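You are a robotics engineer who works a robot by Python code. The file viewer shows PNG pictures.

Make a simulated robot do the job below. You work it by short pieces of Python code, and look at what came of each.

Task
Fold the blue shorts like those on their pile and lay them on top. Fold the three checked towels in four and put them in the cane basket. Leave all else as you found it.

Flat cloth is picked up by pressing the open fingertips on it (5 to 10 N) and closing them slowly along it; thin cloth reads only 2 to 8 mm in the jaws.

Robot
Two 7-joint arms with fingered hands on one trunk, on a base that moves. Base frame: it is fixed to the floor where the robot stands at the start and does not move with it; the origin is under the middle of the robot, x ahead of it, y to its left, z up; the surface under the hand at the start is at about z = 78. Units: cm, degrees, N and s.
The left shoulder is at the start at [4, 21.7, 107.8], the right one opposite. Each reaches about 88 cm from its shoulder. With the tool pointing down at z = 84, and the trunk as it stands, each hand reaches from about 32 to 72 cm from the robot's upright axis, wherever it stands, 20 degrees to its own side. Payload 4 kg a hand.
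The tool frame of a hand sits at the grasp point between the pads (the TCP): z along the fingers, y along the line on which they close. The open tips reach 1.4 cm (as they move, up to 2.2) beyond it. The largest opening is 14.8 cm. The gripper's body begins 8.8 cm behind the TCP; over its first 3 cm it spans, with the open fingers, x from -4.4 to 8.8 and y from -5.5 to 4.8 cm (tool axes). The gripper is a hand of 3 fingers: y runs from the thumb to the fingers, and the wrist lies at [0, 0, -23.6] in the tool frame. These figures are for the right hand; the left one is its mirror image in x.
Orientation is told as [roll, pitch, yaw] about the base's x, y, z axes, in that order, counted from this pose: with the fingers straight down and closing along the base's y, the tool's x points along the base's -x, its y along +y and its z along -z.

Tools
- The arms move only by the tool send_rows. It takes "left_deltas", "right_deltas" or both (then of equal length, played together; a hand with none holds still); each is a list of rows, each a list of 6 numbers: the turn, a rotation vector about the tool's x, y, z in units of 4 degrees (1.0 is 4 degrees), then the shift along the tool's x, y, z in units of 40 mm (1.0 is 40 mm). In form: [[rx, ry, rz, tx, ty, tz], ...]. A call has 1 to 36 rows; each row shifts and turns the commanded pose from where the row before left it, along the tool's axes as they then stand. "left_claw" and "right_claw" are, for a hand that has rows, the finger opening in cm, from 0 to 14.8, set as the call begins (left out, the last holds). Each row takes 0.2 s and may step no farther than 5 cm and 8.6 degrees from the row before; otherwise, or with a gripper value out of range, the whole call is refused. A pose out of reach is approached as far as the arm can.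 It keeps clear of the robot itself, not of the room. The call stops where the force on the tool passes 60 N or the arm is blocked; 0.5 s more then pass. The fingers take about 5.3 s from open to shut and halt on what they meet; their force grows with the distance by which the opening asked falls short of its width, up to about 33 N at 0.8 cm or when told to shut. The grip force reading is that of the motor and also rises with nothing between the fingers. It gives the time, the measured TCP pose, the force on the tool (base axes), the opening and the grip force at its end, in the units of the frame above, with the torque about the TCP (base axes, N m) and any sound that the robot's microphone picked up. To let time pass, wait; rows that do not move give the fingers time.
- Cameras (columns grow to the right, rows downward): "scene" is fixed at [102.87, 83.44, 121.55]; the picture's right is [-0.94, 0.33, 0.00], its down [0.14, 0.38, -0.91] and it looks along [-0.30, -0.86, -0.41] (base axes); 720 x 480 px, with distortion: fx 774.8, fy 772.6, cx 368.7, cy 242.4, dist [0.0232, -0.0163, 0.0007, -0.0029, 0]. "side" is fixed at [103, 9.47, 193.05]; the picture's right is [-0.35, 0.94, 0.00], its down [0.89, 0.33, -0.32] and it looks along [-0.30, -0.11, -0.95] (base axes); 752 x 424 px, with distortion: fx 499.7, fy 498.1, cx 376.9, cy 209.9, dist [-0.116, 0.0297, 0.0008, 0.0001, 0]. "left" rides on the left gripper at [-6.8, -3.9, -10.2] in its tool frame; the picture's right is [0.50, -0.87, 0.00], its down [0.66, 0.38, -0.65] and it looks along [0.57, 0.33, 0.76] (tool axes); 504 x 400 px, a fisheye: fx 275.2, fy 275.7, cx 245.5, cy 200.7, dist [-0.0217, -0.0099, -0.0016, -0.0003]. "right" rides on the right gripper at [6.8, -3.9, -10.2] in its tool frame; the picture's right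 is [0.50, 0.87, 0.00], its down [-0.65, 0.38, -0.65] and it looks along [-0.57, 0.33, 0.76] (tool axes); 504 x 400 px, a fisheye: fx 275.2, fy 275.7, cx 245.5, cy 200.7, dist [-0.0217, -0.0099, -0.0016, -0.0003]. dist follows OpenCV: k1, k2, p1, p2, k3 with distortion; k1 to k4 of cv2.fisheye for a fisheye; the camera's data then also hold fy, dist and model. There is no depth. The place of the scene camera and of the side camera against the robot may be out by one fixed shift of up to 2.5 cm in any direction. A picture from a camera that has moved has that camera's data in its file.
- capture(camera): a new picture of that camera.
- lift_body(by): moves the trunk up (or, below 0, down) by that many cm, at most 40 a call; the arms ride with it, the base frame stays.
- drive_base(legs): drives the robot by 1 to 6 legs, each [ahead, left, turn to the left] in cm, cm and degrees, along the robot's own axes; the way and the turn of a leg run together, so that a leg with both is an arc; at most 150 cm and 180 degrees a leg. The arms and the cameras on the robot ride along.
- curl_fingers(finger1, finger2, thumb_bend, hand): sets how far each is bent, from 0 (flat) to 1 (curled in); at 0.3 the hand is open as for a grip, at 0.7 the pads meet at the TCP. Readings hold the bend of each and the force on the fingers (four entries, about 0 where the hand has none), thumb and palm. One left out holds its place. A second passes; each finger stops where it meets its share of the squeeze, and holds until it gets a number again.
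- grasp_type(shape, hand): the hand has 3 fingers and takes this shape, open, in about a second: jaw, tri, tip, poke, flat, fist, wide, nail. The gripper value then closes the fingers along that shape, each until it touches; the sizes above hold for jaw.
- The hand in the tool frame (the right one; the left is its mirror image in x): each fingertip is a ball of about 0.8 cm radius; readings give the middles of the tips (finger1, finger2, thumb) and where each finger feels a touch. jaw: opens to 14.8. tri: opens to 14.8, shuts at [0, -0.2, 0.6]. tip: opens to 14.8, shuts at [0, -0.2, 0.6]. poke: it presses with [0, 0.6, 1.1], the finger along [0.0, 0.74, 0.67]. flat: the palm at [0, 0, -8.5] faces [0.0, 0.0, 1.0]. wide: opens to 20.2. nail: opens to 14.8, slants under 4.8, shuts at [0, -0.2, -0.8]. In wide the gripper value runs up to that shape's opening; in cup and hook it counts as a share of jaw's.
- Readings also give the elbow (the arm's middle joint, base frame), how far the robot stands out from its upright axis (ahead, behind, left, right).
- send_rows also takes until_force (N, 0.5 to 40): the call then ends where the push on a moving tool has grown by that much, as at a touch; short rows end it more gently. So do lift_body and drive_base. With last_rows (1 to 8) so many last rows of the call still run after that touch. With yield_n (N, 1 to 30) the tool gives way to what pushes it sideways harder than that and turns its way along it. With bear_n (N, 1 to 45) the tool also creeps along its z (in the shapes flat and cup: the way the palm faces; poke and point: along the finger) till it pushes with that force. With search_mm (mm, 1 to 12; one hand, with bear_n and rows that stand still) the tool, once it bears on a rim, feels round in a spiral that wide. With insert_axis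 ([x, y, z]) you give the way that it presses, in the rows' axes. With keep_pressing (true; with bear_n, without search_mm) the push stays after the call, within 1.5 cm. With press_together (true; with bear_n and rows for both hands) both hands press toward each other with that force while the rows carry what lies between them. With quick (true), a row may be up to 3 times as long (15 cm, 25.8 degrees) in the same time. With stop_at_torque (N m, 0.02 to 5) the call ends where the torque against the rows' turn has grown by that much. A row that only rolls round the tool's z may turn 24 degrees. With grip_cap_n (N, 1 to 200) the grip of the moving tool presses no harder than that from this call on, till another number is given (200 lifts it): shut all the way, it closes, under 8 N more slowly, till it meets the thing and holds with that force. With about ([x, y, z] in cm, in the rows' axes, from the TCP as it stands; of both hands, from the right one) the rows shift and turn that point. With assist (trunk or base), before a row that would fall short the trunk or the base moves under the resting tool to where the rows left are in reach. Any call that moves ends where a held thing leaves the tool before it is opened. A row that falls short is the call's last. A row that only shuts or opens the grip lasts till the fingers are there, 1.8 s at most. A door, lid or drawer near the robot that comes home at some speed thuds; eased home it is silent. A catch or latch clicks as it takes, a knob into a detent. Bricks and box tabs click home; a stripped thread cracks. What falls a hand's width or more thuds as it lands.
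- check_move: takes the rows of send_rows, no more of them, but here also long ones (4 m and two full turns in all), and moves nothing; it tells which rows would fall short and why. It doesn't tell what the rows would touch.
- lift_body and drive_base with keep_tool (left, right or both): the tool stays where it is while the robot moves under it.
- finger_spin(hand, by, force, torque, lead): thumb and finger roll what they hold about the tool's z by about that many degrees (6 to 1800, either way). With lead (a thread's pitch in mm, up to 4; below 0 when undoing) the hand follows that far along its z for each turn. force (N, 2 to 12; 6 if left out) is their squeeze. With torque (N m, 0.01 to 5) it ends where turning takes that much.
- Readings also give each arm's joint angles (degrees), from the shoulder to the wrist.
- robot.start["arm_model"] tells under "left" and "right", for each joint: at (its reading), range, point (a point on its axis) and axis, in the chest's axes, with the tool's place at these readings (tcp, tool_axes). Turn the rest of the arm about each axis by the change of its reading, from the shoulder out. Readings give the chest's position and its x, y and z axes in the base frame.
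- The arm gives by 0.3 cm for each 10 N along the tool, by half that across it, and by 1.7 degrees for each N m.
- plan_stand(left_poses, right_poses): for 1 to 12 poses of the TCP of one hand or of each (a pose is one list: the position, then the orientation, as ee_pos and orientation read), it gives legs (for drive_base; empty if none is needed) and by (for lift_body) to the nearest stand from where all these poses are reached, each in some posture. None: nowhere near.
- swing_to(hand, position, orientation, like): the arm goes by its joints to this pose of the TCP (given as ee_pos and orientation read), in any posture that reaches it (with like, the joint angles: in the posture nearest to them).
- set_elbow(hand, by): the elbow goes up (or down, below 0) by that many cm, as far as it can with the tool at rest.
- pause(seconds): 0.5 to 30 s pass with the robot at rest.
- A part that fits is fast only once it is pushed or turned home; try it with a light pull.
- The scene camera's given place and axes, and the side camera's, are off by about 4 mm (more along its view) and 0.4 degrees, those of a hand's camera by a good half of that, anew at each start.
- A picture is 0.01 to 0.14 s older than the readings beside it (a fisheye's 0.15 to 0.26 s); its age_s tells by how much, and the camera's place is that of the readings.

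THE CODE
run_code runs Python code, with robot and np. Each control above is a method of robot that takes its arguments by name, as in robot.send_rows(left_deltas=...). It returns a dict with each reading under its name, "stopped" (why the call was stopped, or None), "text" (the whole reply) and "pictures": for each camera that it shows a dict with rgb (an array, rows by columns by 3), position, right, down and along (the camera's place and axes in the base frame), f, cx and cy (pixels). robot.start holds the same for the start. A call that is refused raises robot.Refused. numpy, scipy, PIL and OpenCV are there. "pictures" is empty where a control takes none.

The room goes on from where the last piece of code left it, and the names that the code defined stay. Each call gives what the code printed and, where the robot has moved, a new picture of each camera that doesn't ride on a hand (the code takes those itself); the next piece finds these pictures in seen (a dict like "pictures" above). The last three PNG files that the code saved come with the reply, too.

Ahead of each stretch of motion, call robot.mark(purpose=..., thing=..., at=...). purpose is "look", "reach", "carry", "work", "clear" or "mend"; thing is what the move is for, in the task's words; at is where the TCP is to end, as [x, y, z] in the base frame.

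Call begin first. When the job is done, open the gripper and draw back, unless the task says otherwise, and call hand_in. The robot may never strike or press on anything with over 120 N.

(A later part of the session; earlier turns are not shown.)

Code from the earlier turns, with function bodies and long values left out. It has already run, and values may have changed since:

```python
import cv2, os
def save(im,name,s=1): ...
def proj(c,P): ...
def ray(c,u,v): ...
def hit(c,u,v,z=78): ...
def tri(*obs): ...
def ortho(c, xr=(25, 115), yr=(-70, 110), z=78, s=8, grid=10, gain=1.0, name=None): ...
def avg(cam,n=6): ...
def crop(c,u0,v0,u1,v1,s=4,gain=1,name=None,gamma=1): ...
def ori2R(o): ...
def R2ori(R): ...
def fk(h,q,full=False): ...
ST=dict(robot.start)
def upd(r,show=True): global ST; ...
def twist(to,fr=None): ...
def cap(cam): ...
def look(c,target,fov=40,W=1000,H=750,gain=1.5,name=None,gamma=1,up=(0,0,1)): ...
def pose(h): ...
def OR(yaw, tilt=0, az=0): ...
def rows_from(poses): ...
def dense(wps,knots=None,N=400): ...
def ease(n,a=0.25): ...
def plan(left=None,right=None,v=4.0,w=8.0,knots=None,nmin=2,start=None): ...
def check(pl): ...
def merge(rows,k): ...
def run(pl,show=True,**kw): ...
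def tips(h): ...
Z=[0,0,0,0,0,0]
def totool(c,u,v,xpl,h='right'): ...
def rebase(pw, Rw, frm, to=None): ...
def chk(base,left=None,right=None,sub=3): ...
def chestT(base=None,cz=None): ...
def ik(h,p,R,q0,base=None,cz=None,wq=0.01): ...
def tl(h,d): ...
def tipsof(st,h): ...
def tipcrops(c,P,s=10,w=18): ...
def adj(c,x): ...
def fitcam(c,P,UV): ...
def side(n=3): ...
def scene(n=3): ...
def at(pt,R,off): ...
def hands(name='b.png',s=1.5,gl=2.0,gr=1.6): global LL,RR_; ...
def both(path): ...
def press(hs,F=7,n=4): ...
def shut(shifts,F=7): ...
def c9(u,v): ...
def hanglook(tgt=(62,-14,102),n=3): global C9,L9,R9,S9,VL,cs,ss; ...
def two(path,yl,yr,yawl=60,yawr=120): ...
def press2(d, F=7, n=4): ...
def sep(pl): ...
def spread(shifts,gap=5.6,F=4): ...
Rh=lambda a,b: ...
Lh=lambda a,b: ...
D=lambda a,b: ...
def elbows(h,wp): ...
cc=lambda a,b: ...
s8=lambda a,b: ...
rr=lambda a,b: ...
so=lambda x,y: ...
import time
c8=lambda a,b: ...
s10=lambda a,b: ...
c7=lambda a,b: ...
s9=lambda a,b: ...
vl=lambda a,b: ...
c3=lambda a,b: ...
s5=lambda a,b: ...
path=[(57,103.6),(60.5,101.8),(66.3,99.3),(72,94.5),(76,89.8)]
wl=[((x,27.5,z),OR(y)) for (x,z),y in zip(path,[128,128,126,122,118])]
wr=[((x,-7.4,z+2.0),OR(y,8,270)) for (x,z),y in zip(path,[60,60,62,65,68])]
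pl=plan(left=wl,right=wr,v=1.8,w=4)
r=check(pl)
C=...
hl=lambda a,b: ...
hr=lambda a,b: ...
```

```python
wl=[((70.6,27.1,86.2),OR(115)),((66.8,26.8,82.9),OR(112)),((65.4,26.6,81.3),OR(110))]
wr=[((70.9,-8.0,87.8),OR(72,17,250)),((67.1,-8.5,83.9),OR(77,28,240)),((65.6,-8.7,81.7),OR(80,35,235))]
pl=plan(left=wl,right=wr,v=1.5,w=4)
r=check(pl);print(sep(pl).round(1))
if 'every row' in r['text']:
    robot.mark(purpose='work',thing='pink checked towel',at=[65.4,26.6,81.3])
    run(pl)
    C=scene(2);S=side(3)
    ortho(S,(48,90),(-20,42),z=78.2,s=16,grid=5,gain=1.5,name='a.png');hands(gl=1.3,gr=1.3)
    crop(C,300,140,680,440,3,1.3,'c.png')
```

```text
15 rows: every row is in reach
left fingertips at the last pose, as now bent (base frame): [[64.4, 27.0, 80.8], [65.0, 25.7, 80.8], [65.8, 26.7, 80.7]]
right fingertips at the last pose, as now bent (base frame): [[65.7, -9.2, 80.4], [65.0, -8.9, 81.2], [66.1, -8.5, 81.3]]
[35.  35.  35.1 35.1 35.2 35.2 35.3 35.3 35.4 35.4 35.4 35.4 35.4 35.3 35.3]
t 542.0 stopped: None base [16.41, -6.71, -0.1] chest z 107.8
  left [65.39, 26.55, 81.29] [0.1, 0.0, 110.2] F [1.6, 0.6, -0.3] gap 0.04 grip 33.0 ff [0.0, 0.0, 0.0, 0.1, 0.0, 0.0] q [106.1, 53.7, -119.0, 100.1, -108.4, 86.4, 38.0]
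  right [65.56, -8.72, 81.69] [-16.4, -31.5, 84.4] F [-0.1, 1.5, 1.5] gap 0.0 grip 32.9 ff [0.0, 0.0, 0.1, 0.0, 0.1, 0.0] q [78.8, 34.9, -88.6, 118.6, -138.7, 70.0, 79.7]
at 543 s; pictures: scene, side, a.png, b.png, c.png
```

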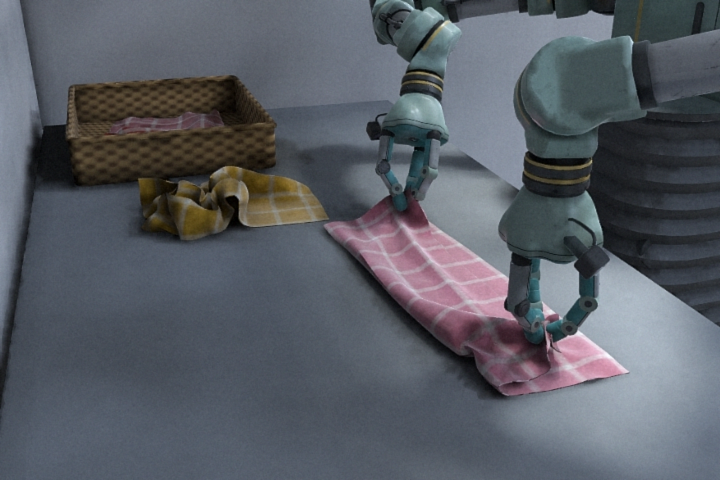

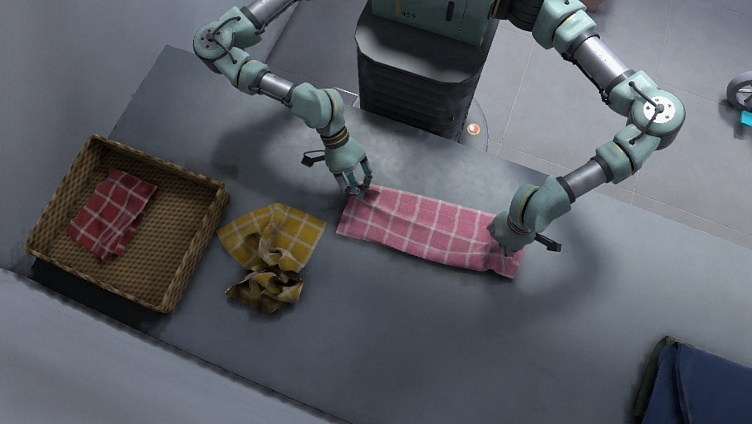

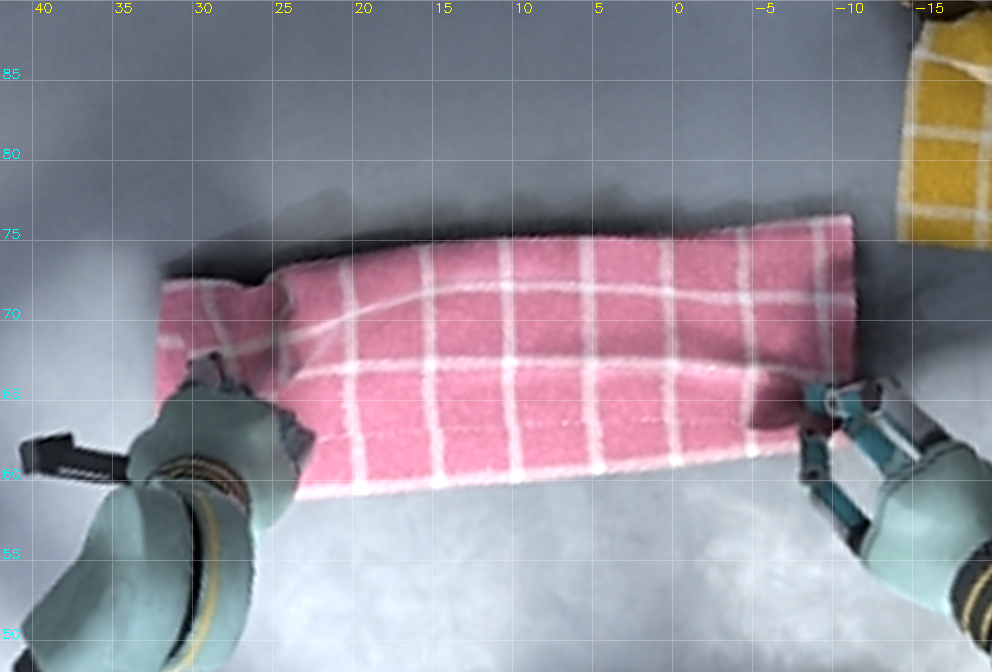

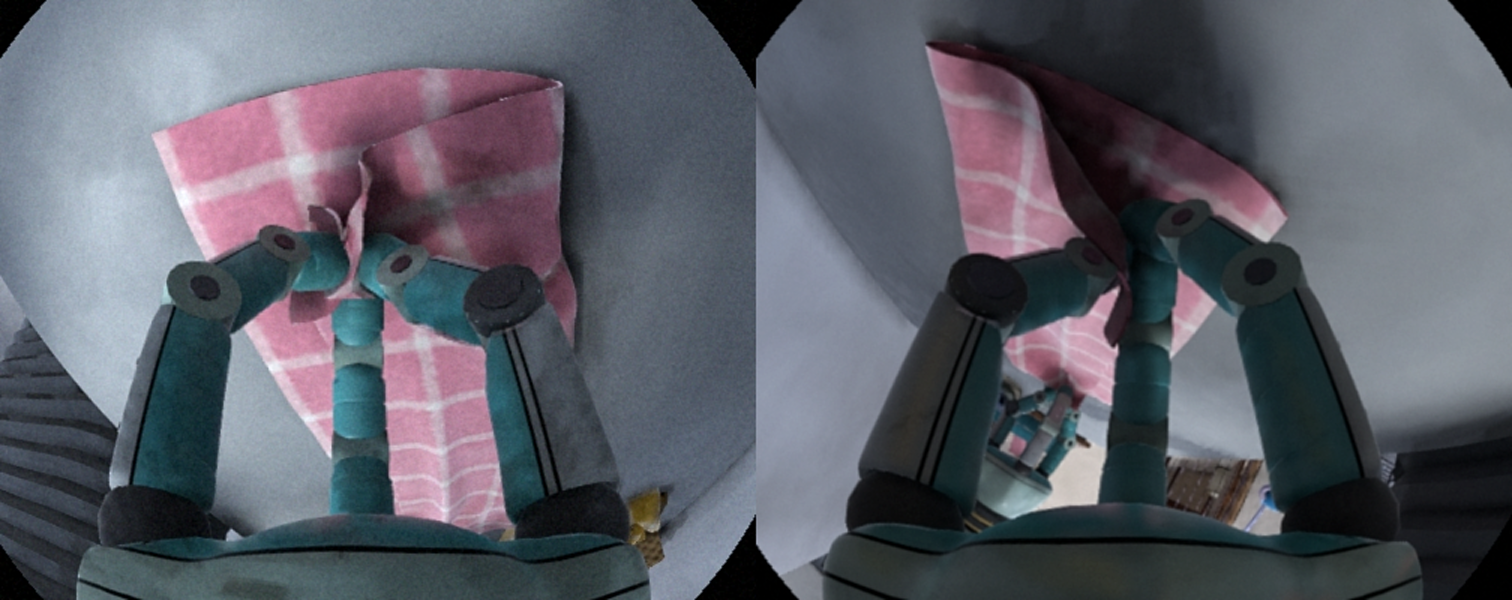

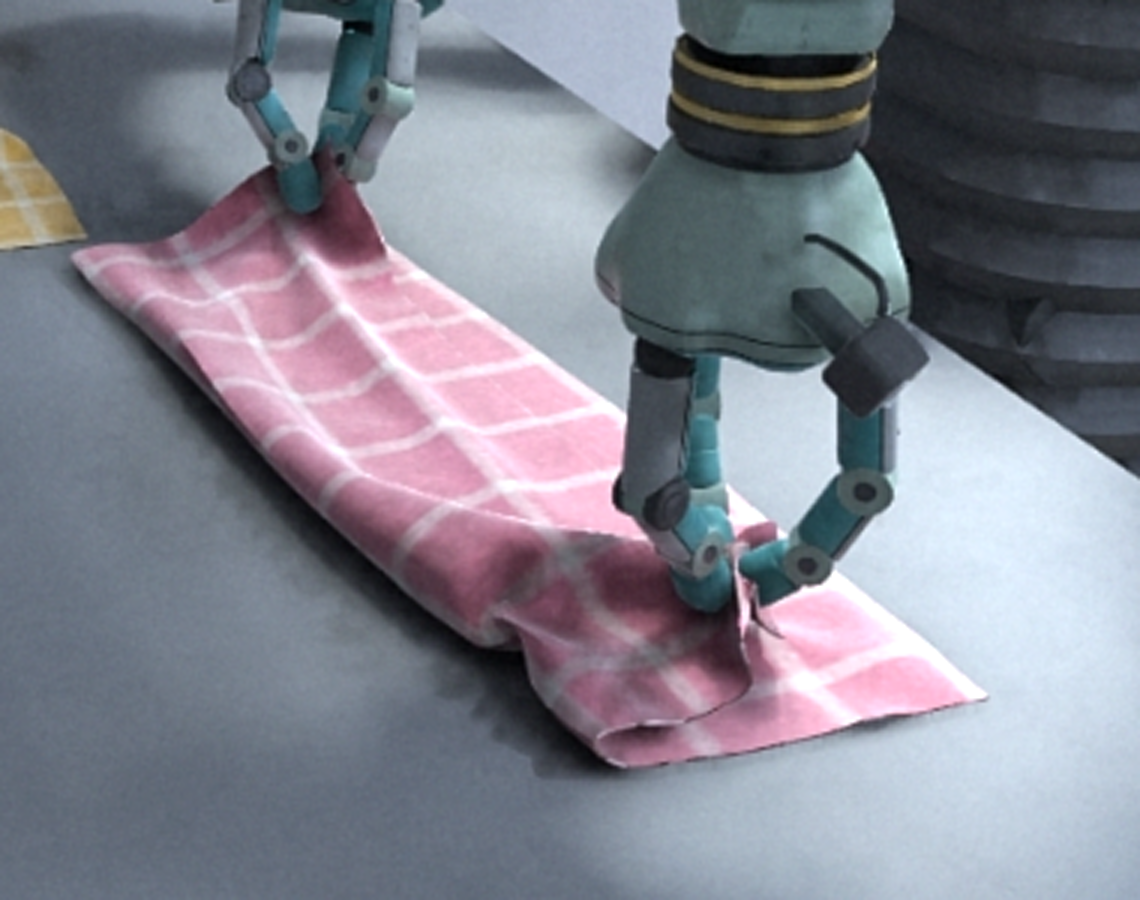

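```python
robot.mark(purpose='work',thing='pink checked towel',at=[62.4,28.8,79.8])
r=upd(robot.send_rows(left_deltas=[tl('left',(-0.25,0.05,-0.45))]*3+[Z]*2,bear_n=2.5,keep_pressing=True))
if ST['left_wrist_force'][2]<1.2: r=upd(robot.send_rows(left_deltas=[Z]*3,bear_n=2.5,keep_pressing=True))
spread({'left':(-2.3,2.1,0)},gap=5.6,F=2.5)
C=scene(2);S=side(3)
ortho(S,(48,90),(-20,42),z=78.2,s=16,grid=5,gain=1.5,name='a.png');hands(gl=1.3,gr=1.3)
crop(C,300,140,680,440,3,1.3,'c.png')
```

```text
t 544.3 stopped: None base [16.41, -6.71, -0.1] chest z 107.81
  left [64.71, 26.7, 79.71] [0.0, 0.0, 110.2] F [1.4, 0.0, 3.6] gap 0.04 grip 33.0 ff [0.0, 0.1, 0.0, 0.0, 0.1, 0.0] q [104.2, 54.6, -119.1, 101.4, -109.8, 84.5, 39.7]
  right [65.54, -8.74, 81.72] [-16.4, -31.5, 84.4] F [-0.1, 1.8, 1.8] gap 0.0 grip 33.1 ff [0.0, 0.0, 0.1, 0.0, 0.1, 0.1] q [78.8, 34.9, -88.6, 118.6, -138.6, 70.0, 79.7]
t 547.0 stopped: None base [16.41, -6.71, -0.1] chest z 107.81
  left [62.39, 28.83, 79.67] [0.1, 0.0, 110.2] F [2.1, -0.6, 4.0] gap 5.71 grip 0.1 ff [0.0, 0.0, 0.0, 0.0, 0.1, 0.0] q [105.5, 59.4, -120.2, 105.2, -111.5, 85.2, 38.7]
  right [65.62, -8.71, 81.71] [-16.4, -31.5, 84.4] F [-0.2, 1.2, 1.3] gap 0.0 grip 33.1 ff [0.0, 0.0, 0.0, 0.0, 0.0, 0.0] q [78.8, 34.8, -88.6, 118.4, -138.5, 69.9, 79.6]
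at 548 s; pictures: scene, side, a.png, b.png, c.png
```

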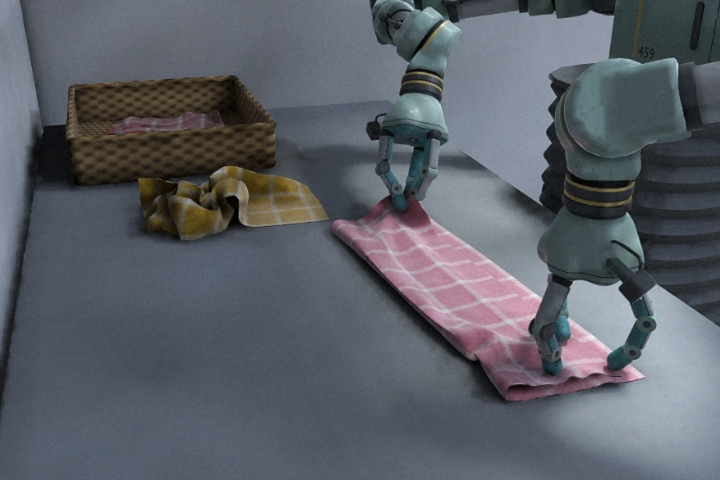

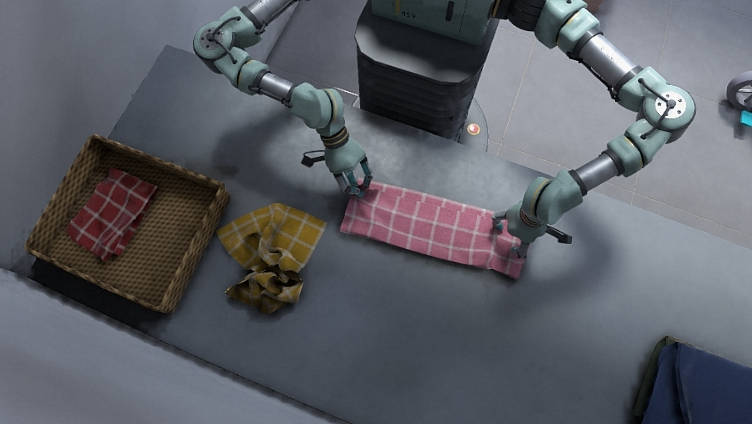

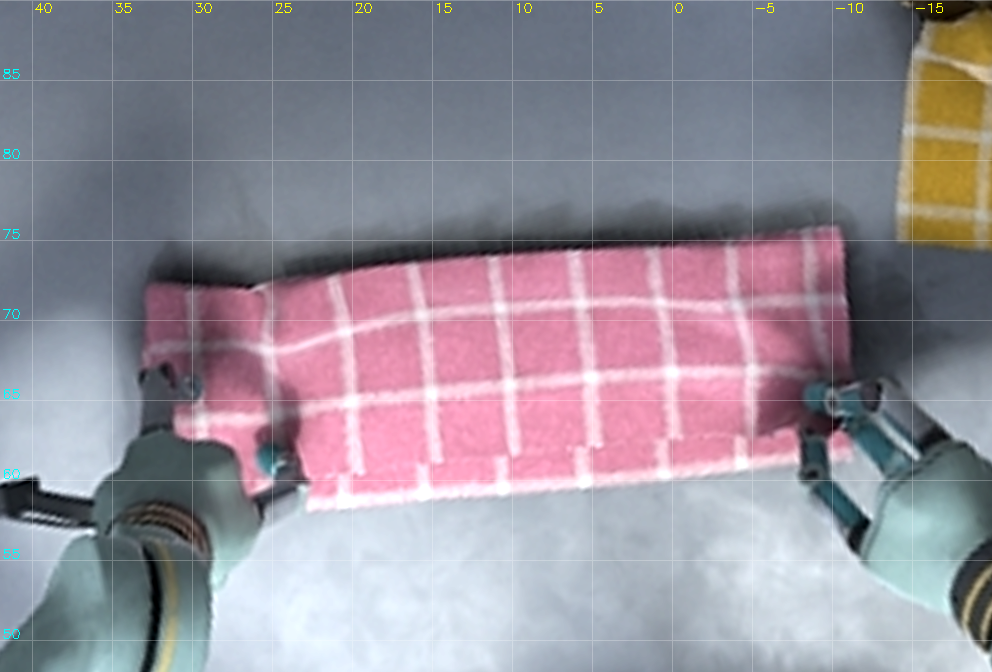

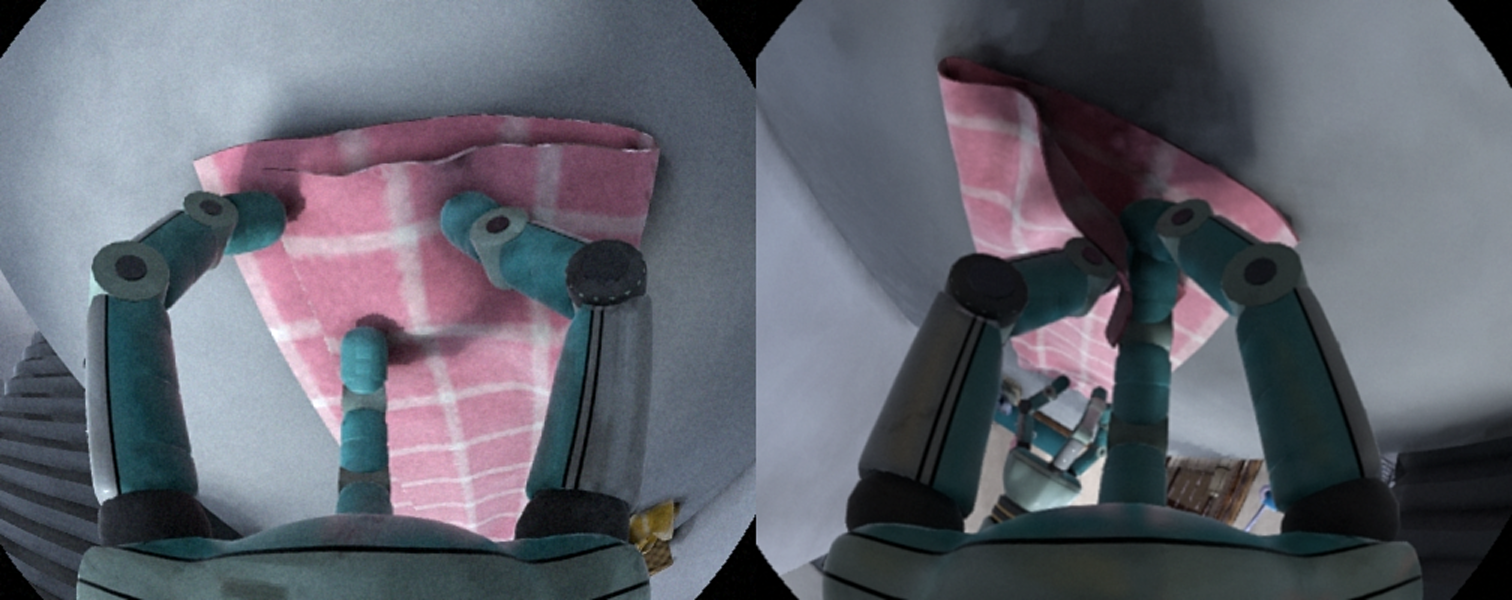

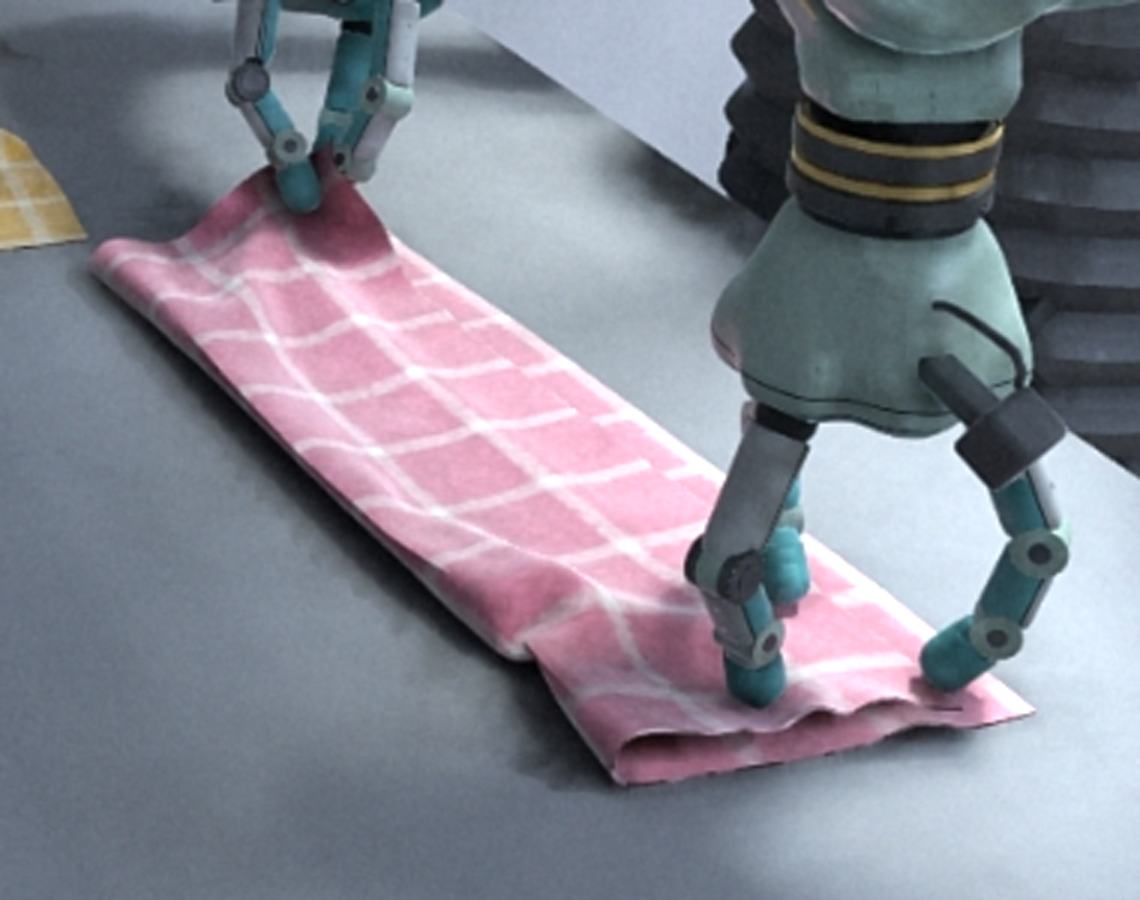

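```python
robot.mark(purpose='work',thing='pink checked towel',at=[64.1,-8.5,81.5])
run(plan(right=[((64.1,-8.5,81.4),OR(80,35,235))],v=0.7,nmin=3),show=False)
robot.mark(purpose='clear',thing='pink checked towel',at=[59.5,-14.5,85.5])
r=upd(robot.send_rows(right_deltas=[tl('right',(0,0,0.1))]*4+[tl('right',(-0.35,-0.45,0.2))]*4+[tl('right',(-0.8,-1.05,0.75))]*4,right_claw=4.6,
    left_deltas=[tl('left',(0,0,0.5))]*4+[tl('left',(-0.3,0.4,1.0))]*8))
C=scene(2);S=side(3)
ortho(S,(48,90),(-20,42),z=78.2,s=16,grid=5,gain=1.5,name='a.png');hands(gl=1.3,gr=1.3)
crop(C,300,140,680,440,3,1.3,'c.png')
```

```text
t 552.6 stopped: None base [16.41, -6.71, -0.1] chest z 107.8
  left [59.93, 32.0, 89.5] [0.1, 0.0, 110.1] F [0.7, -0.2, -0.6] gap 5.62 grip 0.0 ff [0.1, 0.0, 0.0, 0.0, 0.1, 0.0] q [120.6, 65.7, -120.3, 107.7, -110.7, 101.7, 26.8]
  right [59.43, -14.44, 85.58] [-16.4, -31.5, 84.9] F [-0.1, 1.4, 1.6] gap 4.75 grip 0.2 ff [0.0, 0.0, 0.0, 0.0, 0.0, 0.0] q [81.4, 46.7, -85.7, 134.6, -136.6, 74.7, 80.8]
at 553 s; pictures: scene, side, a.png, b.png, c.png
```

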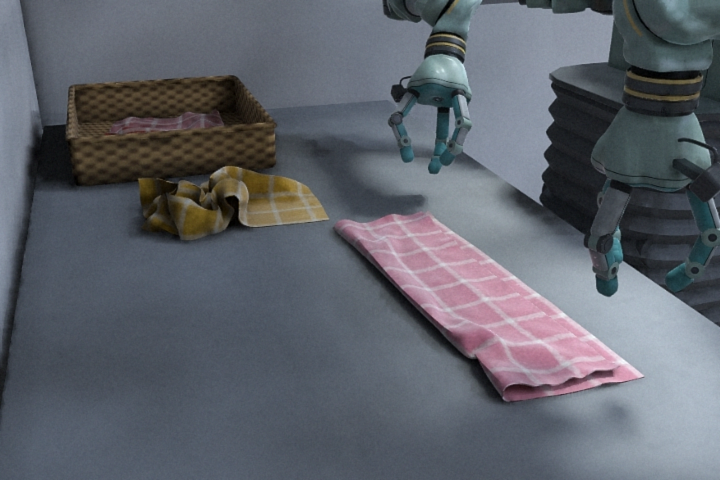

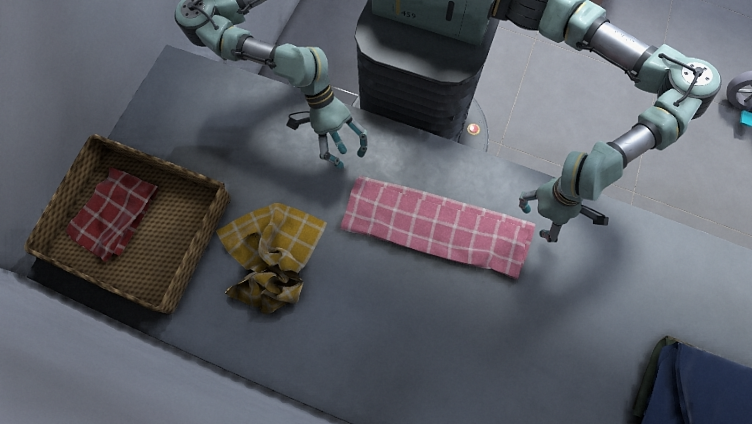

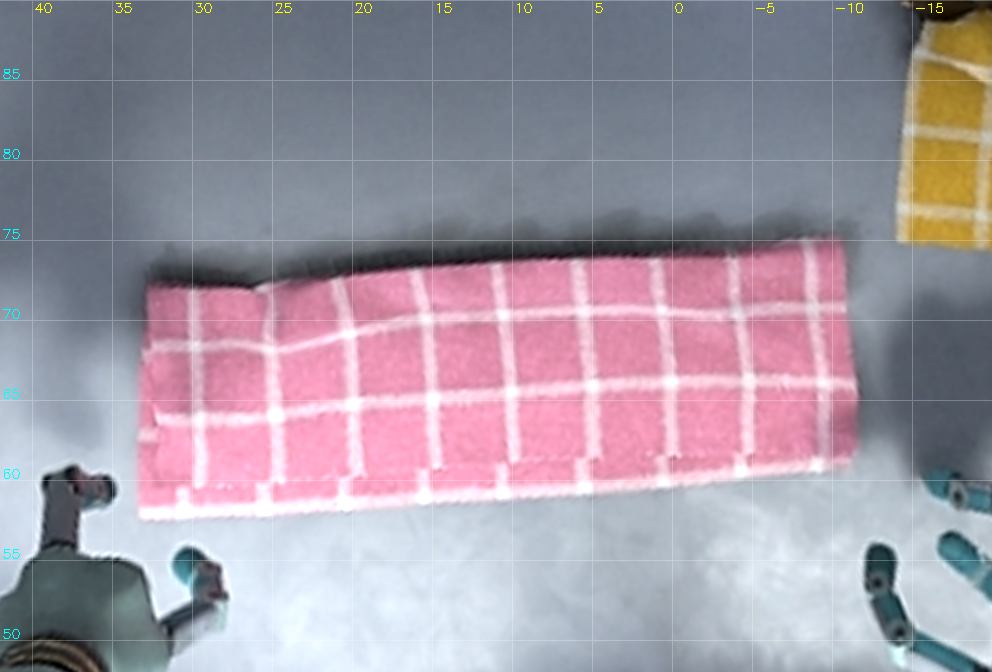

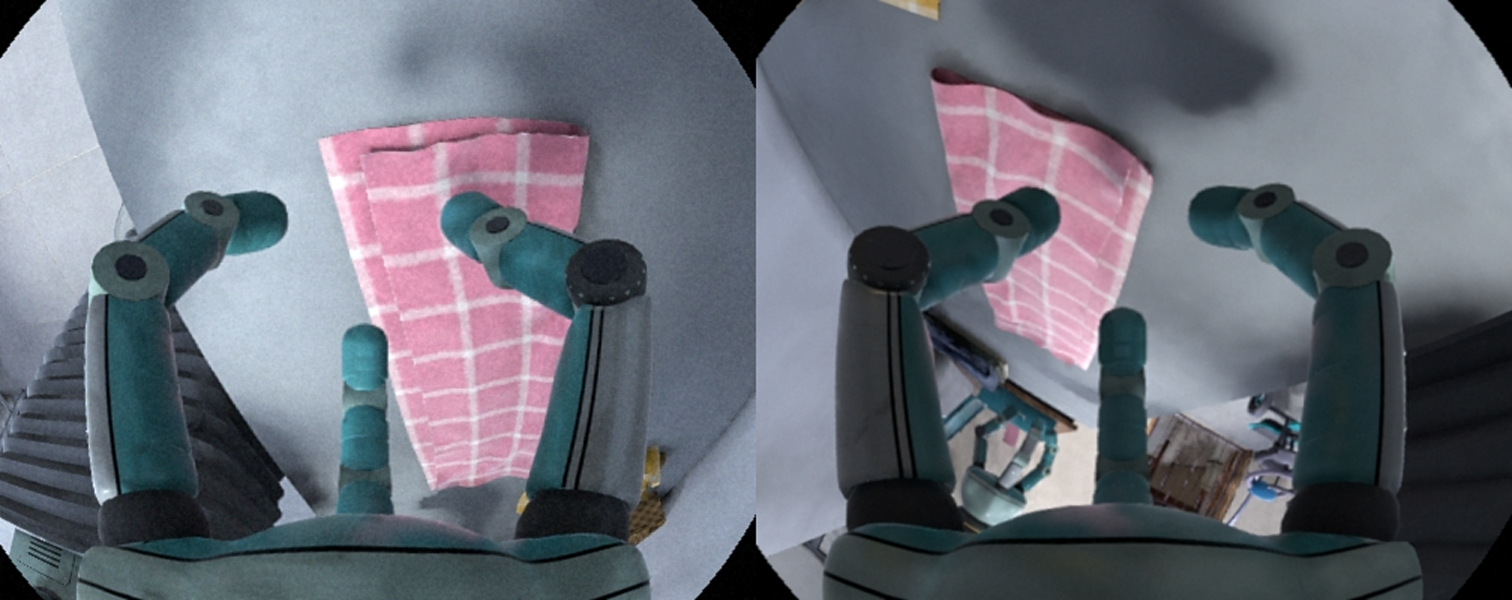

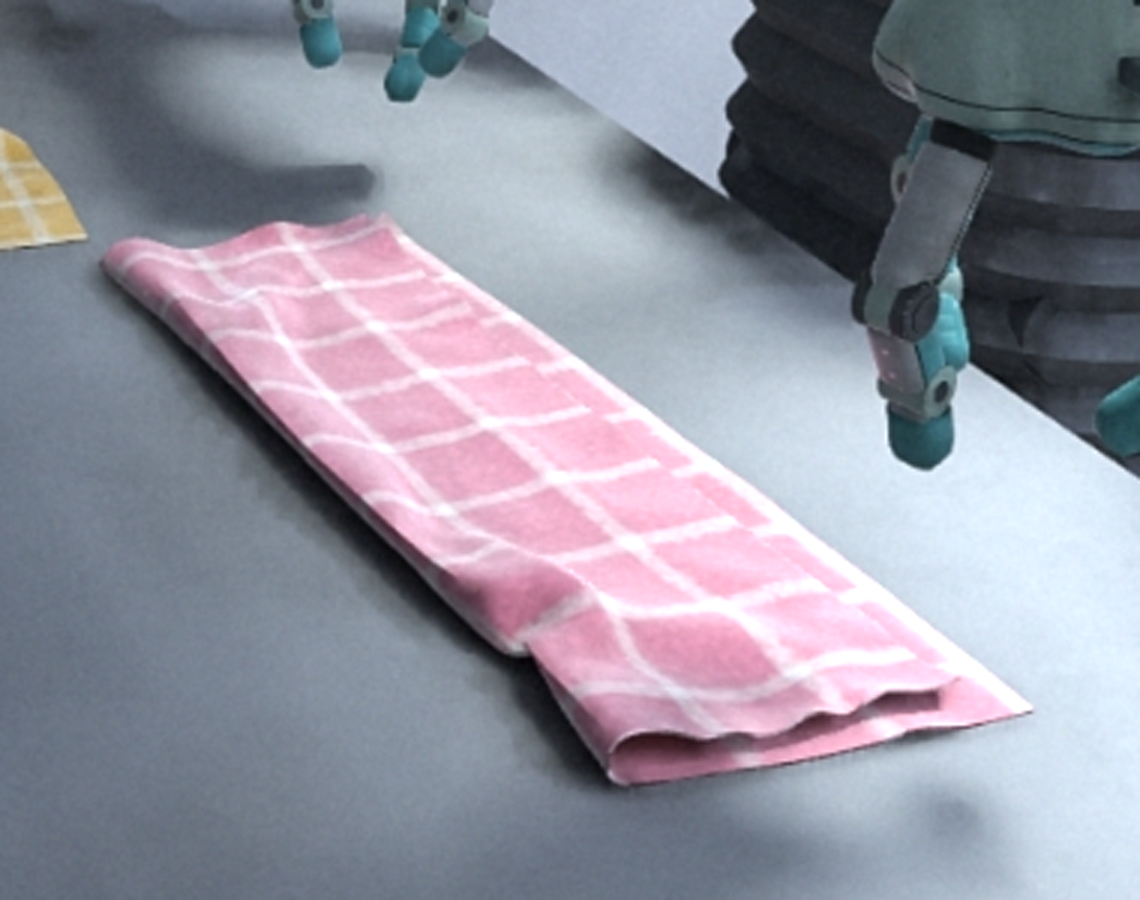

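```python
Rg=OR(154,7,4)
wr=[((62.5,-10.5,85.8),OR(118,14,240)),((66.0,-6.3,82.0),Rg)]
pl=plan(right=wr,v=1.5,w=7)
r=check(pl)
if 'every row' in r['text']:
    robot.mark(purpose='reach',thing='pink checked towel',at=[66,-6.3,79.8])
    run(pl,right_claw=5.8)
    R1=avg('right',2)
    save(np.clip(R1['rgb']*1.2,0,255).astype(np.uint8),'b.png',2)
    im=ortho(R1,(56,80),(-18,8),z=78.6,s=34,grid=2,gain=1.2)
    for t in tips('right'): cv2.circle(im,(int((8-t[1])*34),int((80-t[0])*34)),10,(255,255,0),2)
    save(im,'a.png');print(tips('right'))
```

```text
15 rows: every row is in reach
right fingertips at the last pose, as now bent (base frame): [[67.8, -9.0, 81.3], [62.8, -6.6, 81.8], [67.3, -3.5, 81.2]]
t 556.2 stopped: None base [16.41, -6.71, -0.1] chest z 107.83
  left [59.9, 32.02, 89.46] [0.1, 0.0, 110.1] F [0.9, 0.1, -0.8] gap 5.62 grip 0.0 ff [0.1, 0.0, 0.0, 0.1, 0.0, 0.0] q [121.7, 65.5, -121.7, 108.1, -110.1, 100.9, 27.4]
  right [66.01, -6.34, 82.0] [3.7, -6.0, 153.5] F [-1.1, 0.6, 0.3] gap 5.89 grip 0.1 ff [0.0, 0.0, 0.0, 0.0, 0.1, 0.0] q [98.1, 7.6, -107.4, 80.6, -100.9, 93.6, -22.8]
[[68.01 -9.54 81.2 ]
 [62.34 -6.58 81.83]
 [67.54 -2.99 81.14]]
at 556 s; pictures: scene, side, b.png, a.png
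```

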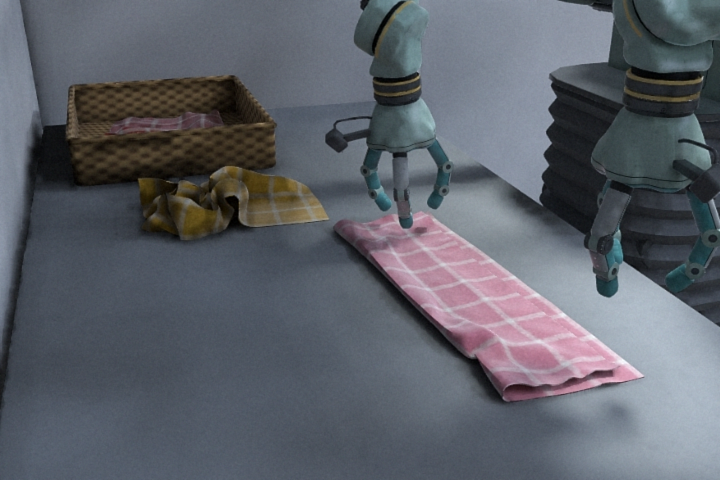

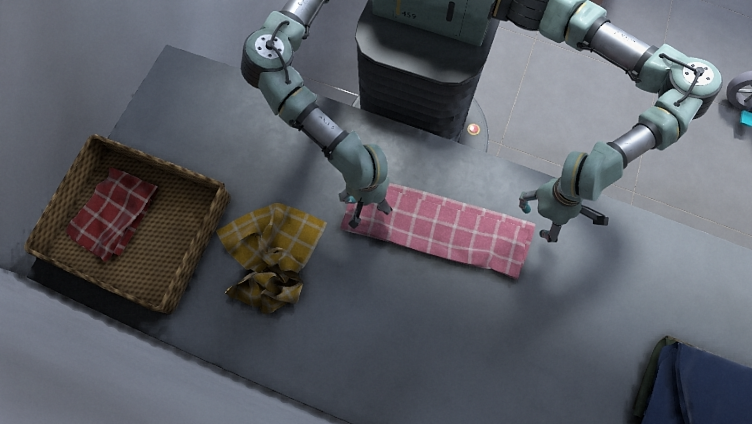

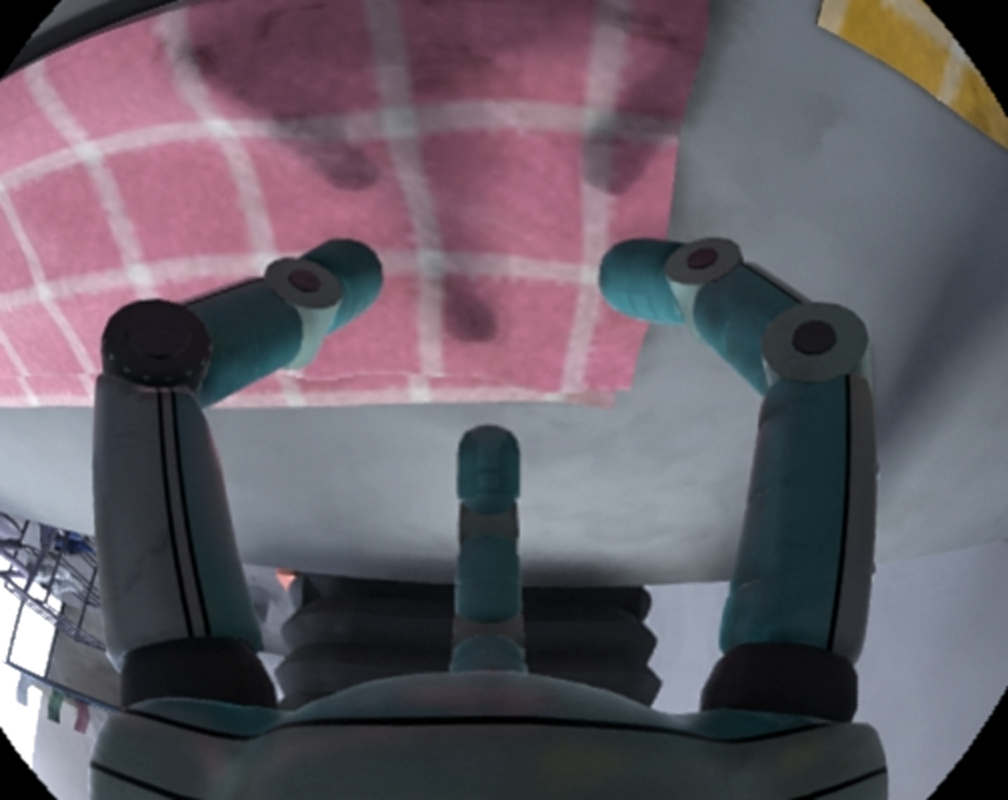

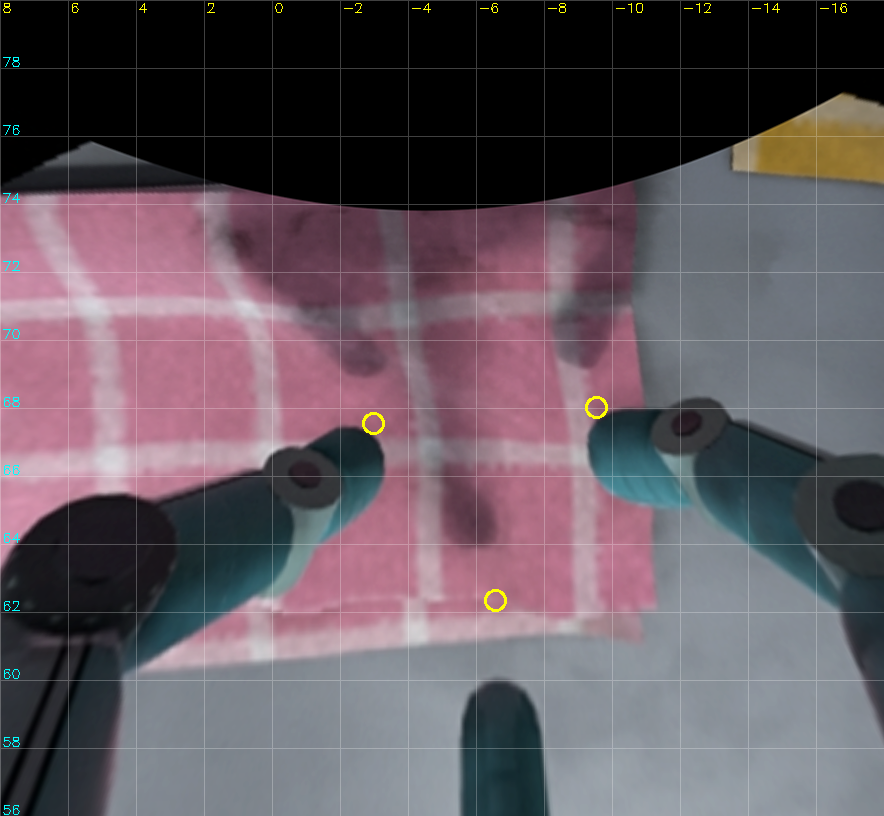

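```python
press2({'right':(0.6,0.75)},10,n=5)
if ST['right_wrist_force'][2]<8: upd(robot.send_rows(right_deltas=[Z]*3,bear_n=10,keep_pressing=True))
print(tips('right'))
upd(robot.curl_fingers(finger1=.76,thumb_bend=.76,finger2=.43,hand='right'));print(ST['right_bend'],ST['right_fingertips'])
R1=avg('right',2);save(np.clip(R1['rgb']*1.2,0,255).astype(np.uint8),'b.png',2)
C=scene(2);crop(C,310,150,500,280,6,1.4,'c.png')
```

```text
t 558.4 stopped: None base [16.41, -6.71, -0.1] chest z 107.83
  left [59.87, 32.02, 89.46] [0.1, 0.0, 110.1] F [0.7, 0.5, -0.5] gap 5.62 grip 0.0 ff [0.1, 0.1, 0.1, 0.0, 0.0, 0.0] q [121.5, 65.4, -121.7, 107.9, -110.0, 100.8, 27.3]
  right [66.59, -5.53, 79.78] [3.5, -5.6, 153.4] F [-2.6, -1.5, 10.5] gap 5.81 grip 0.1 ff [0.0, 0.0, 0.0, 0.1, 0.1, 0.0] q [95.6, 5.7, -108.2, 77.5, -101.8, 91.9, -22.8]
[[68.5  -8.54 78.96]
 [62.93 -5.76 79.58]
 [68.13 -2.18 78.93]]
t 559.3 stopped: None base [16.41, -6.7, -0.0] chest z 107.83
  left [59.89, 32.02, 89.46] [0.1, 0.0, 110.2] F [0.2, 0.7, -0.6] gap 5.62 grip 0.1 ff [0.0, 0.1, 0.0, 0.0, 0.0, 0.0] q [121.7, 65.4, -121.7, 108.1, -110.1, 100.9, 27.4]
  right [66.6, -5.49, 79.47] [3.6, -5.8, 153.5] F [-0.2, 0.7, 3.7] gap 0.11 grip 0.1 ff [0.1, 0.0, 0.0, 0.0, 0.0, 0.1] q [95.3, 5.7, -108.2, 77.4, -101.8, 91.7, -22.9]
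[0.68, 0.43, 0.71] [[1.03, 0.72, 0.45], [-5.1, 2.86, 0.6], [-0.01, -0.38, 0.31]]
at 559 s; pictures: scene, side, b.png, c.png
```

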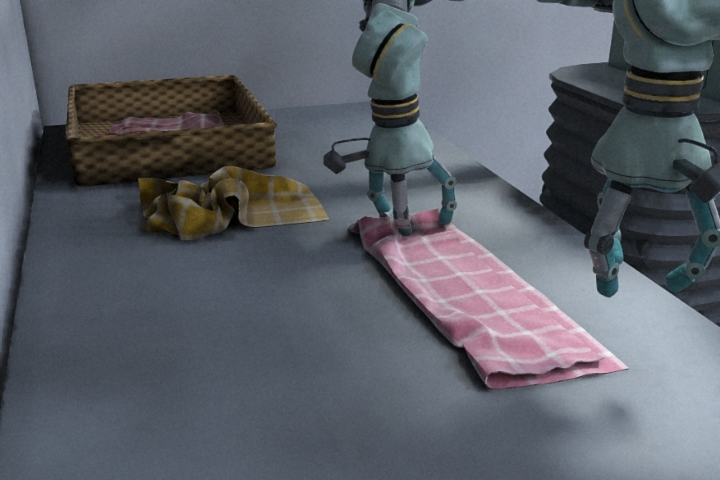

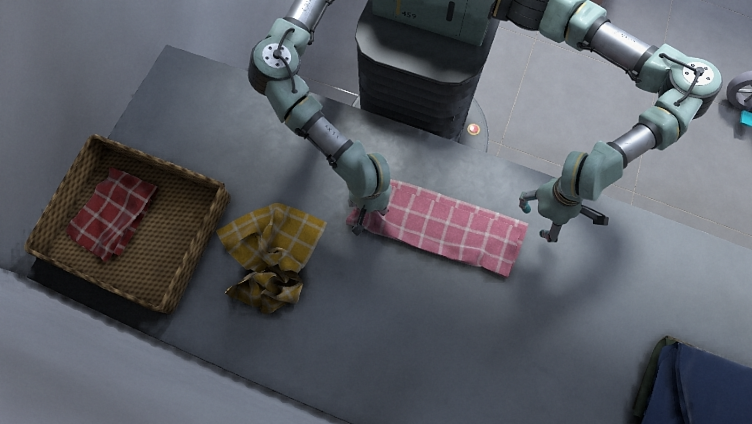

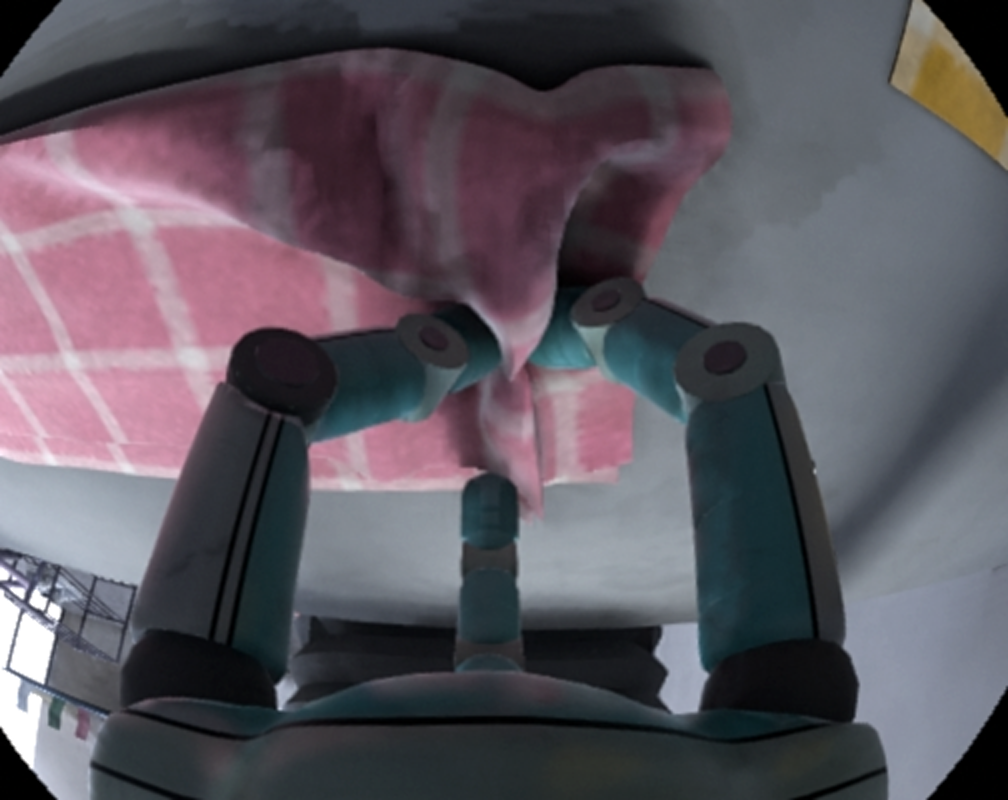

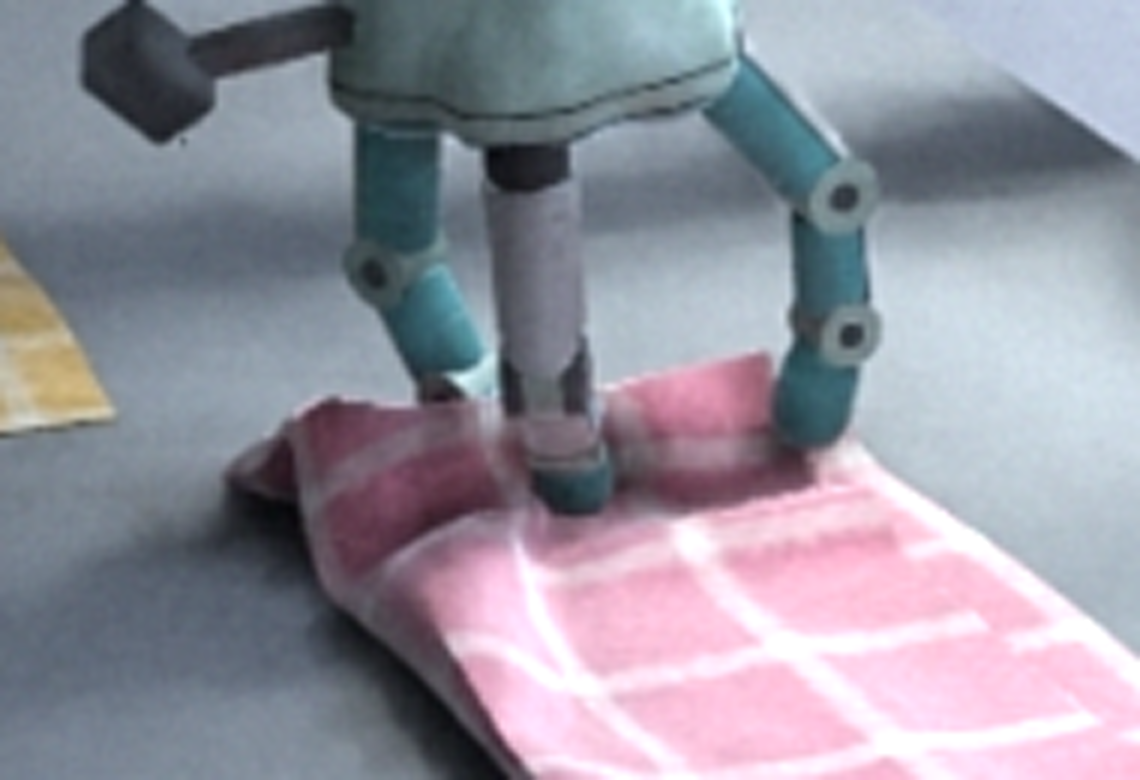

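```python
wr=[((66.3,-4.5,86),OR(153,6,4)),((63,0,100),OR(140,3,0)),((57,0,113),OR(105)),((53,-1,119),OR(55))]
pl=plan(right=wr,v=2.6,w=7,knots=[0,0.15,0.45,0.75,1])
r=check(pl)
if 'every row' in r['text']:
    robot.mark(purpose='work',thing='pink checked towel',at=[53,-1,119])
    run(pl)
    time.sleep(2.2)
    C=scene(2);S=side(2)
    crop(C,430,0,620,260,4,1.7,'c.png');crop(S,330,20,470,190,6,1.7,'a.png');hands(gl=1.5,gr=1.5)
```

```text
35 rows: every row is in reach
right fingertips at the last pose, as now bent (base frame): [[51.7, -1.6, 118.4], [53.4, 4.6, 118.2], [53.3, -1.4, 118.5]]
t 566.7 stopped: None base [16.41, -6.71, -0.1] chest z 107.85
  left [59.91, 32.02, 89.44] [0.1, 0.0, 110.1] F [0.6, 0.7, -0.3] gap 5.62 grip 0.1 ff [0.0, 0.0, 0.0, 0.0, 0.0, 0.0] q [121.5, 65.3, -121.7, 107.9, -110.1, 100.8, 27.4]
  right [53.06, -1.12, 118.81] [0.2, 0.3, 55.5] F [-0.4, 0.5, -0.7] gap 0.11 grip 0.0 ff [0.0, 0.1, 0.0, 0.0, 0.0, 0.0] q [138.5, 2.0, -92.6, 75.4, -86.6, 125.7, 67.2]
at 567 s; pictures: scene, side, c.png, a.png, b.png
```

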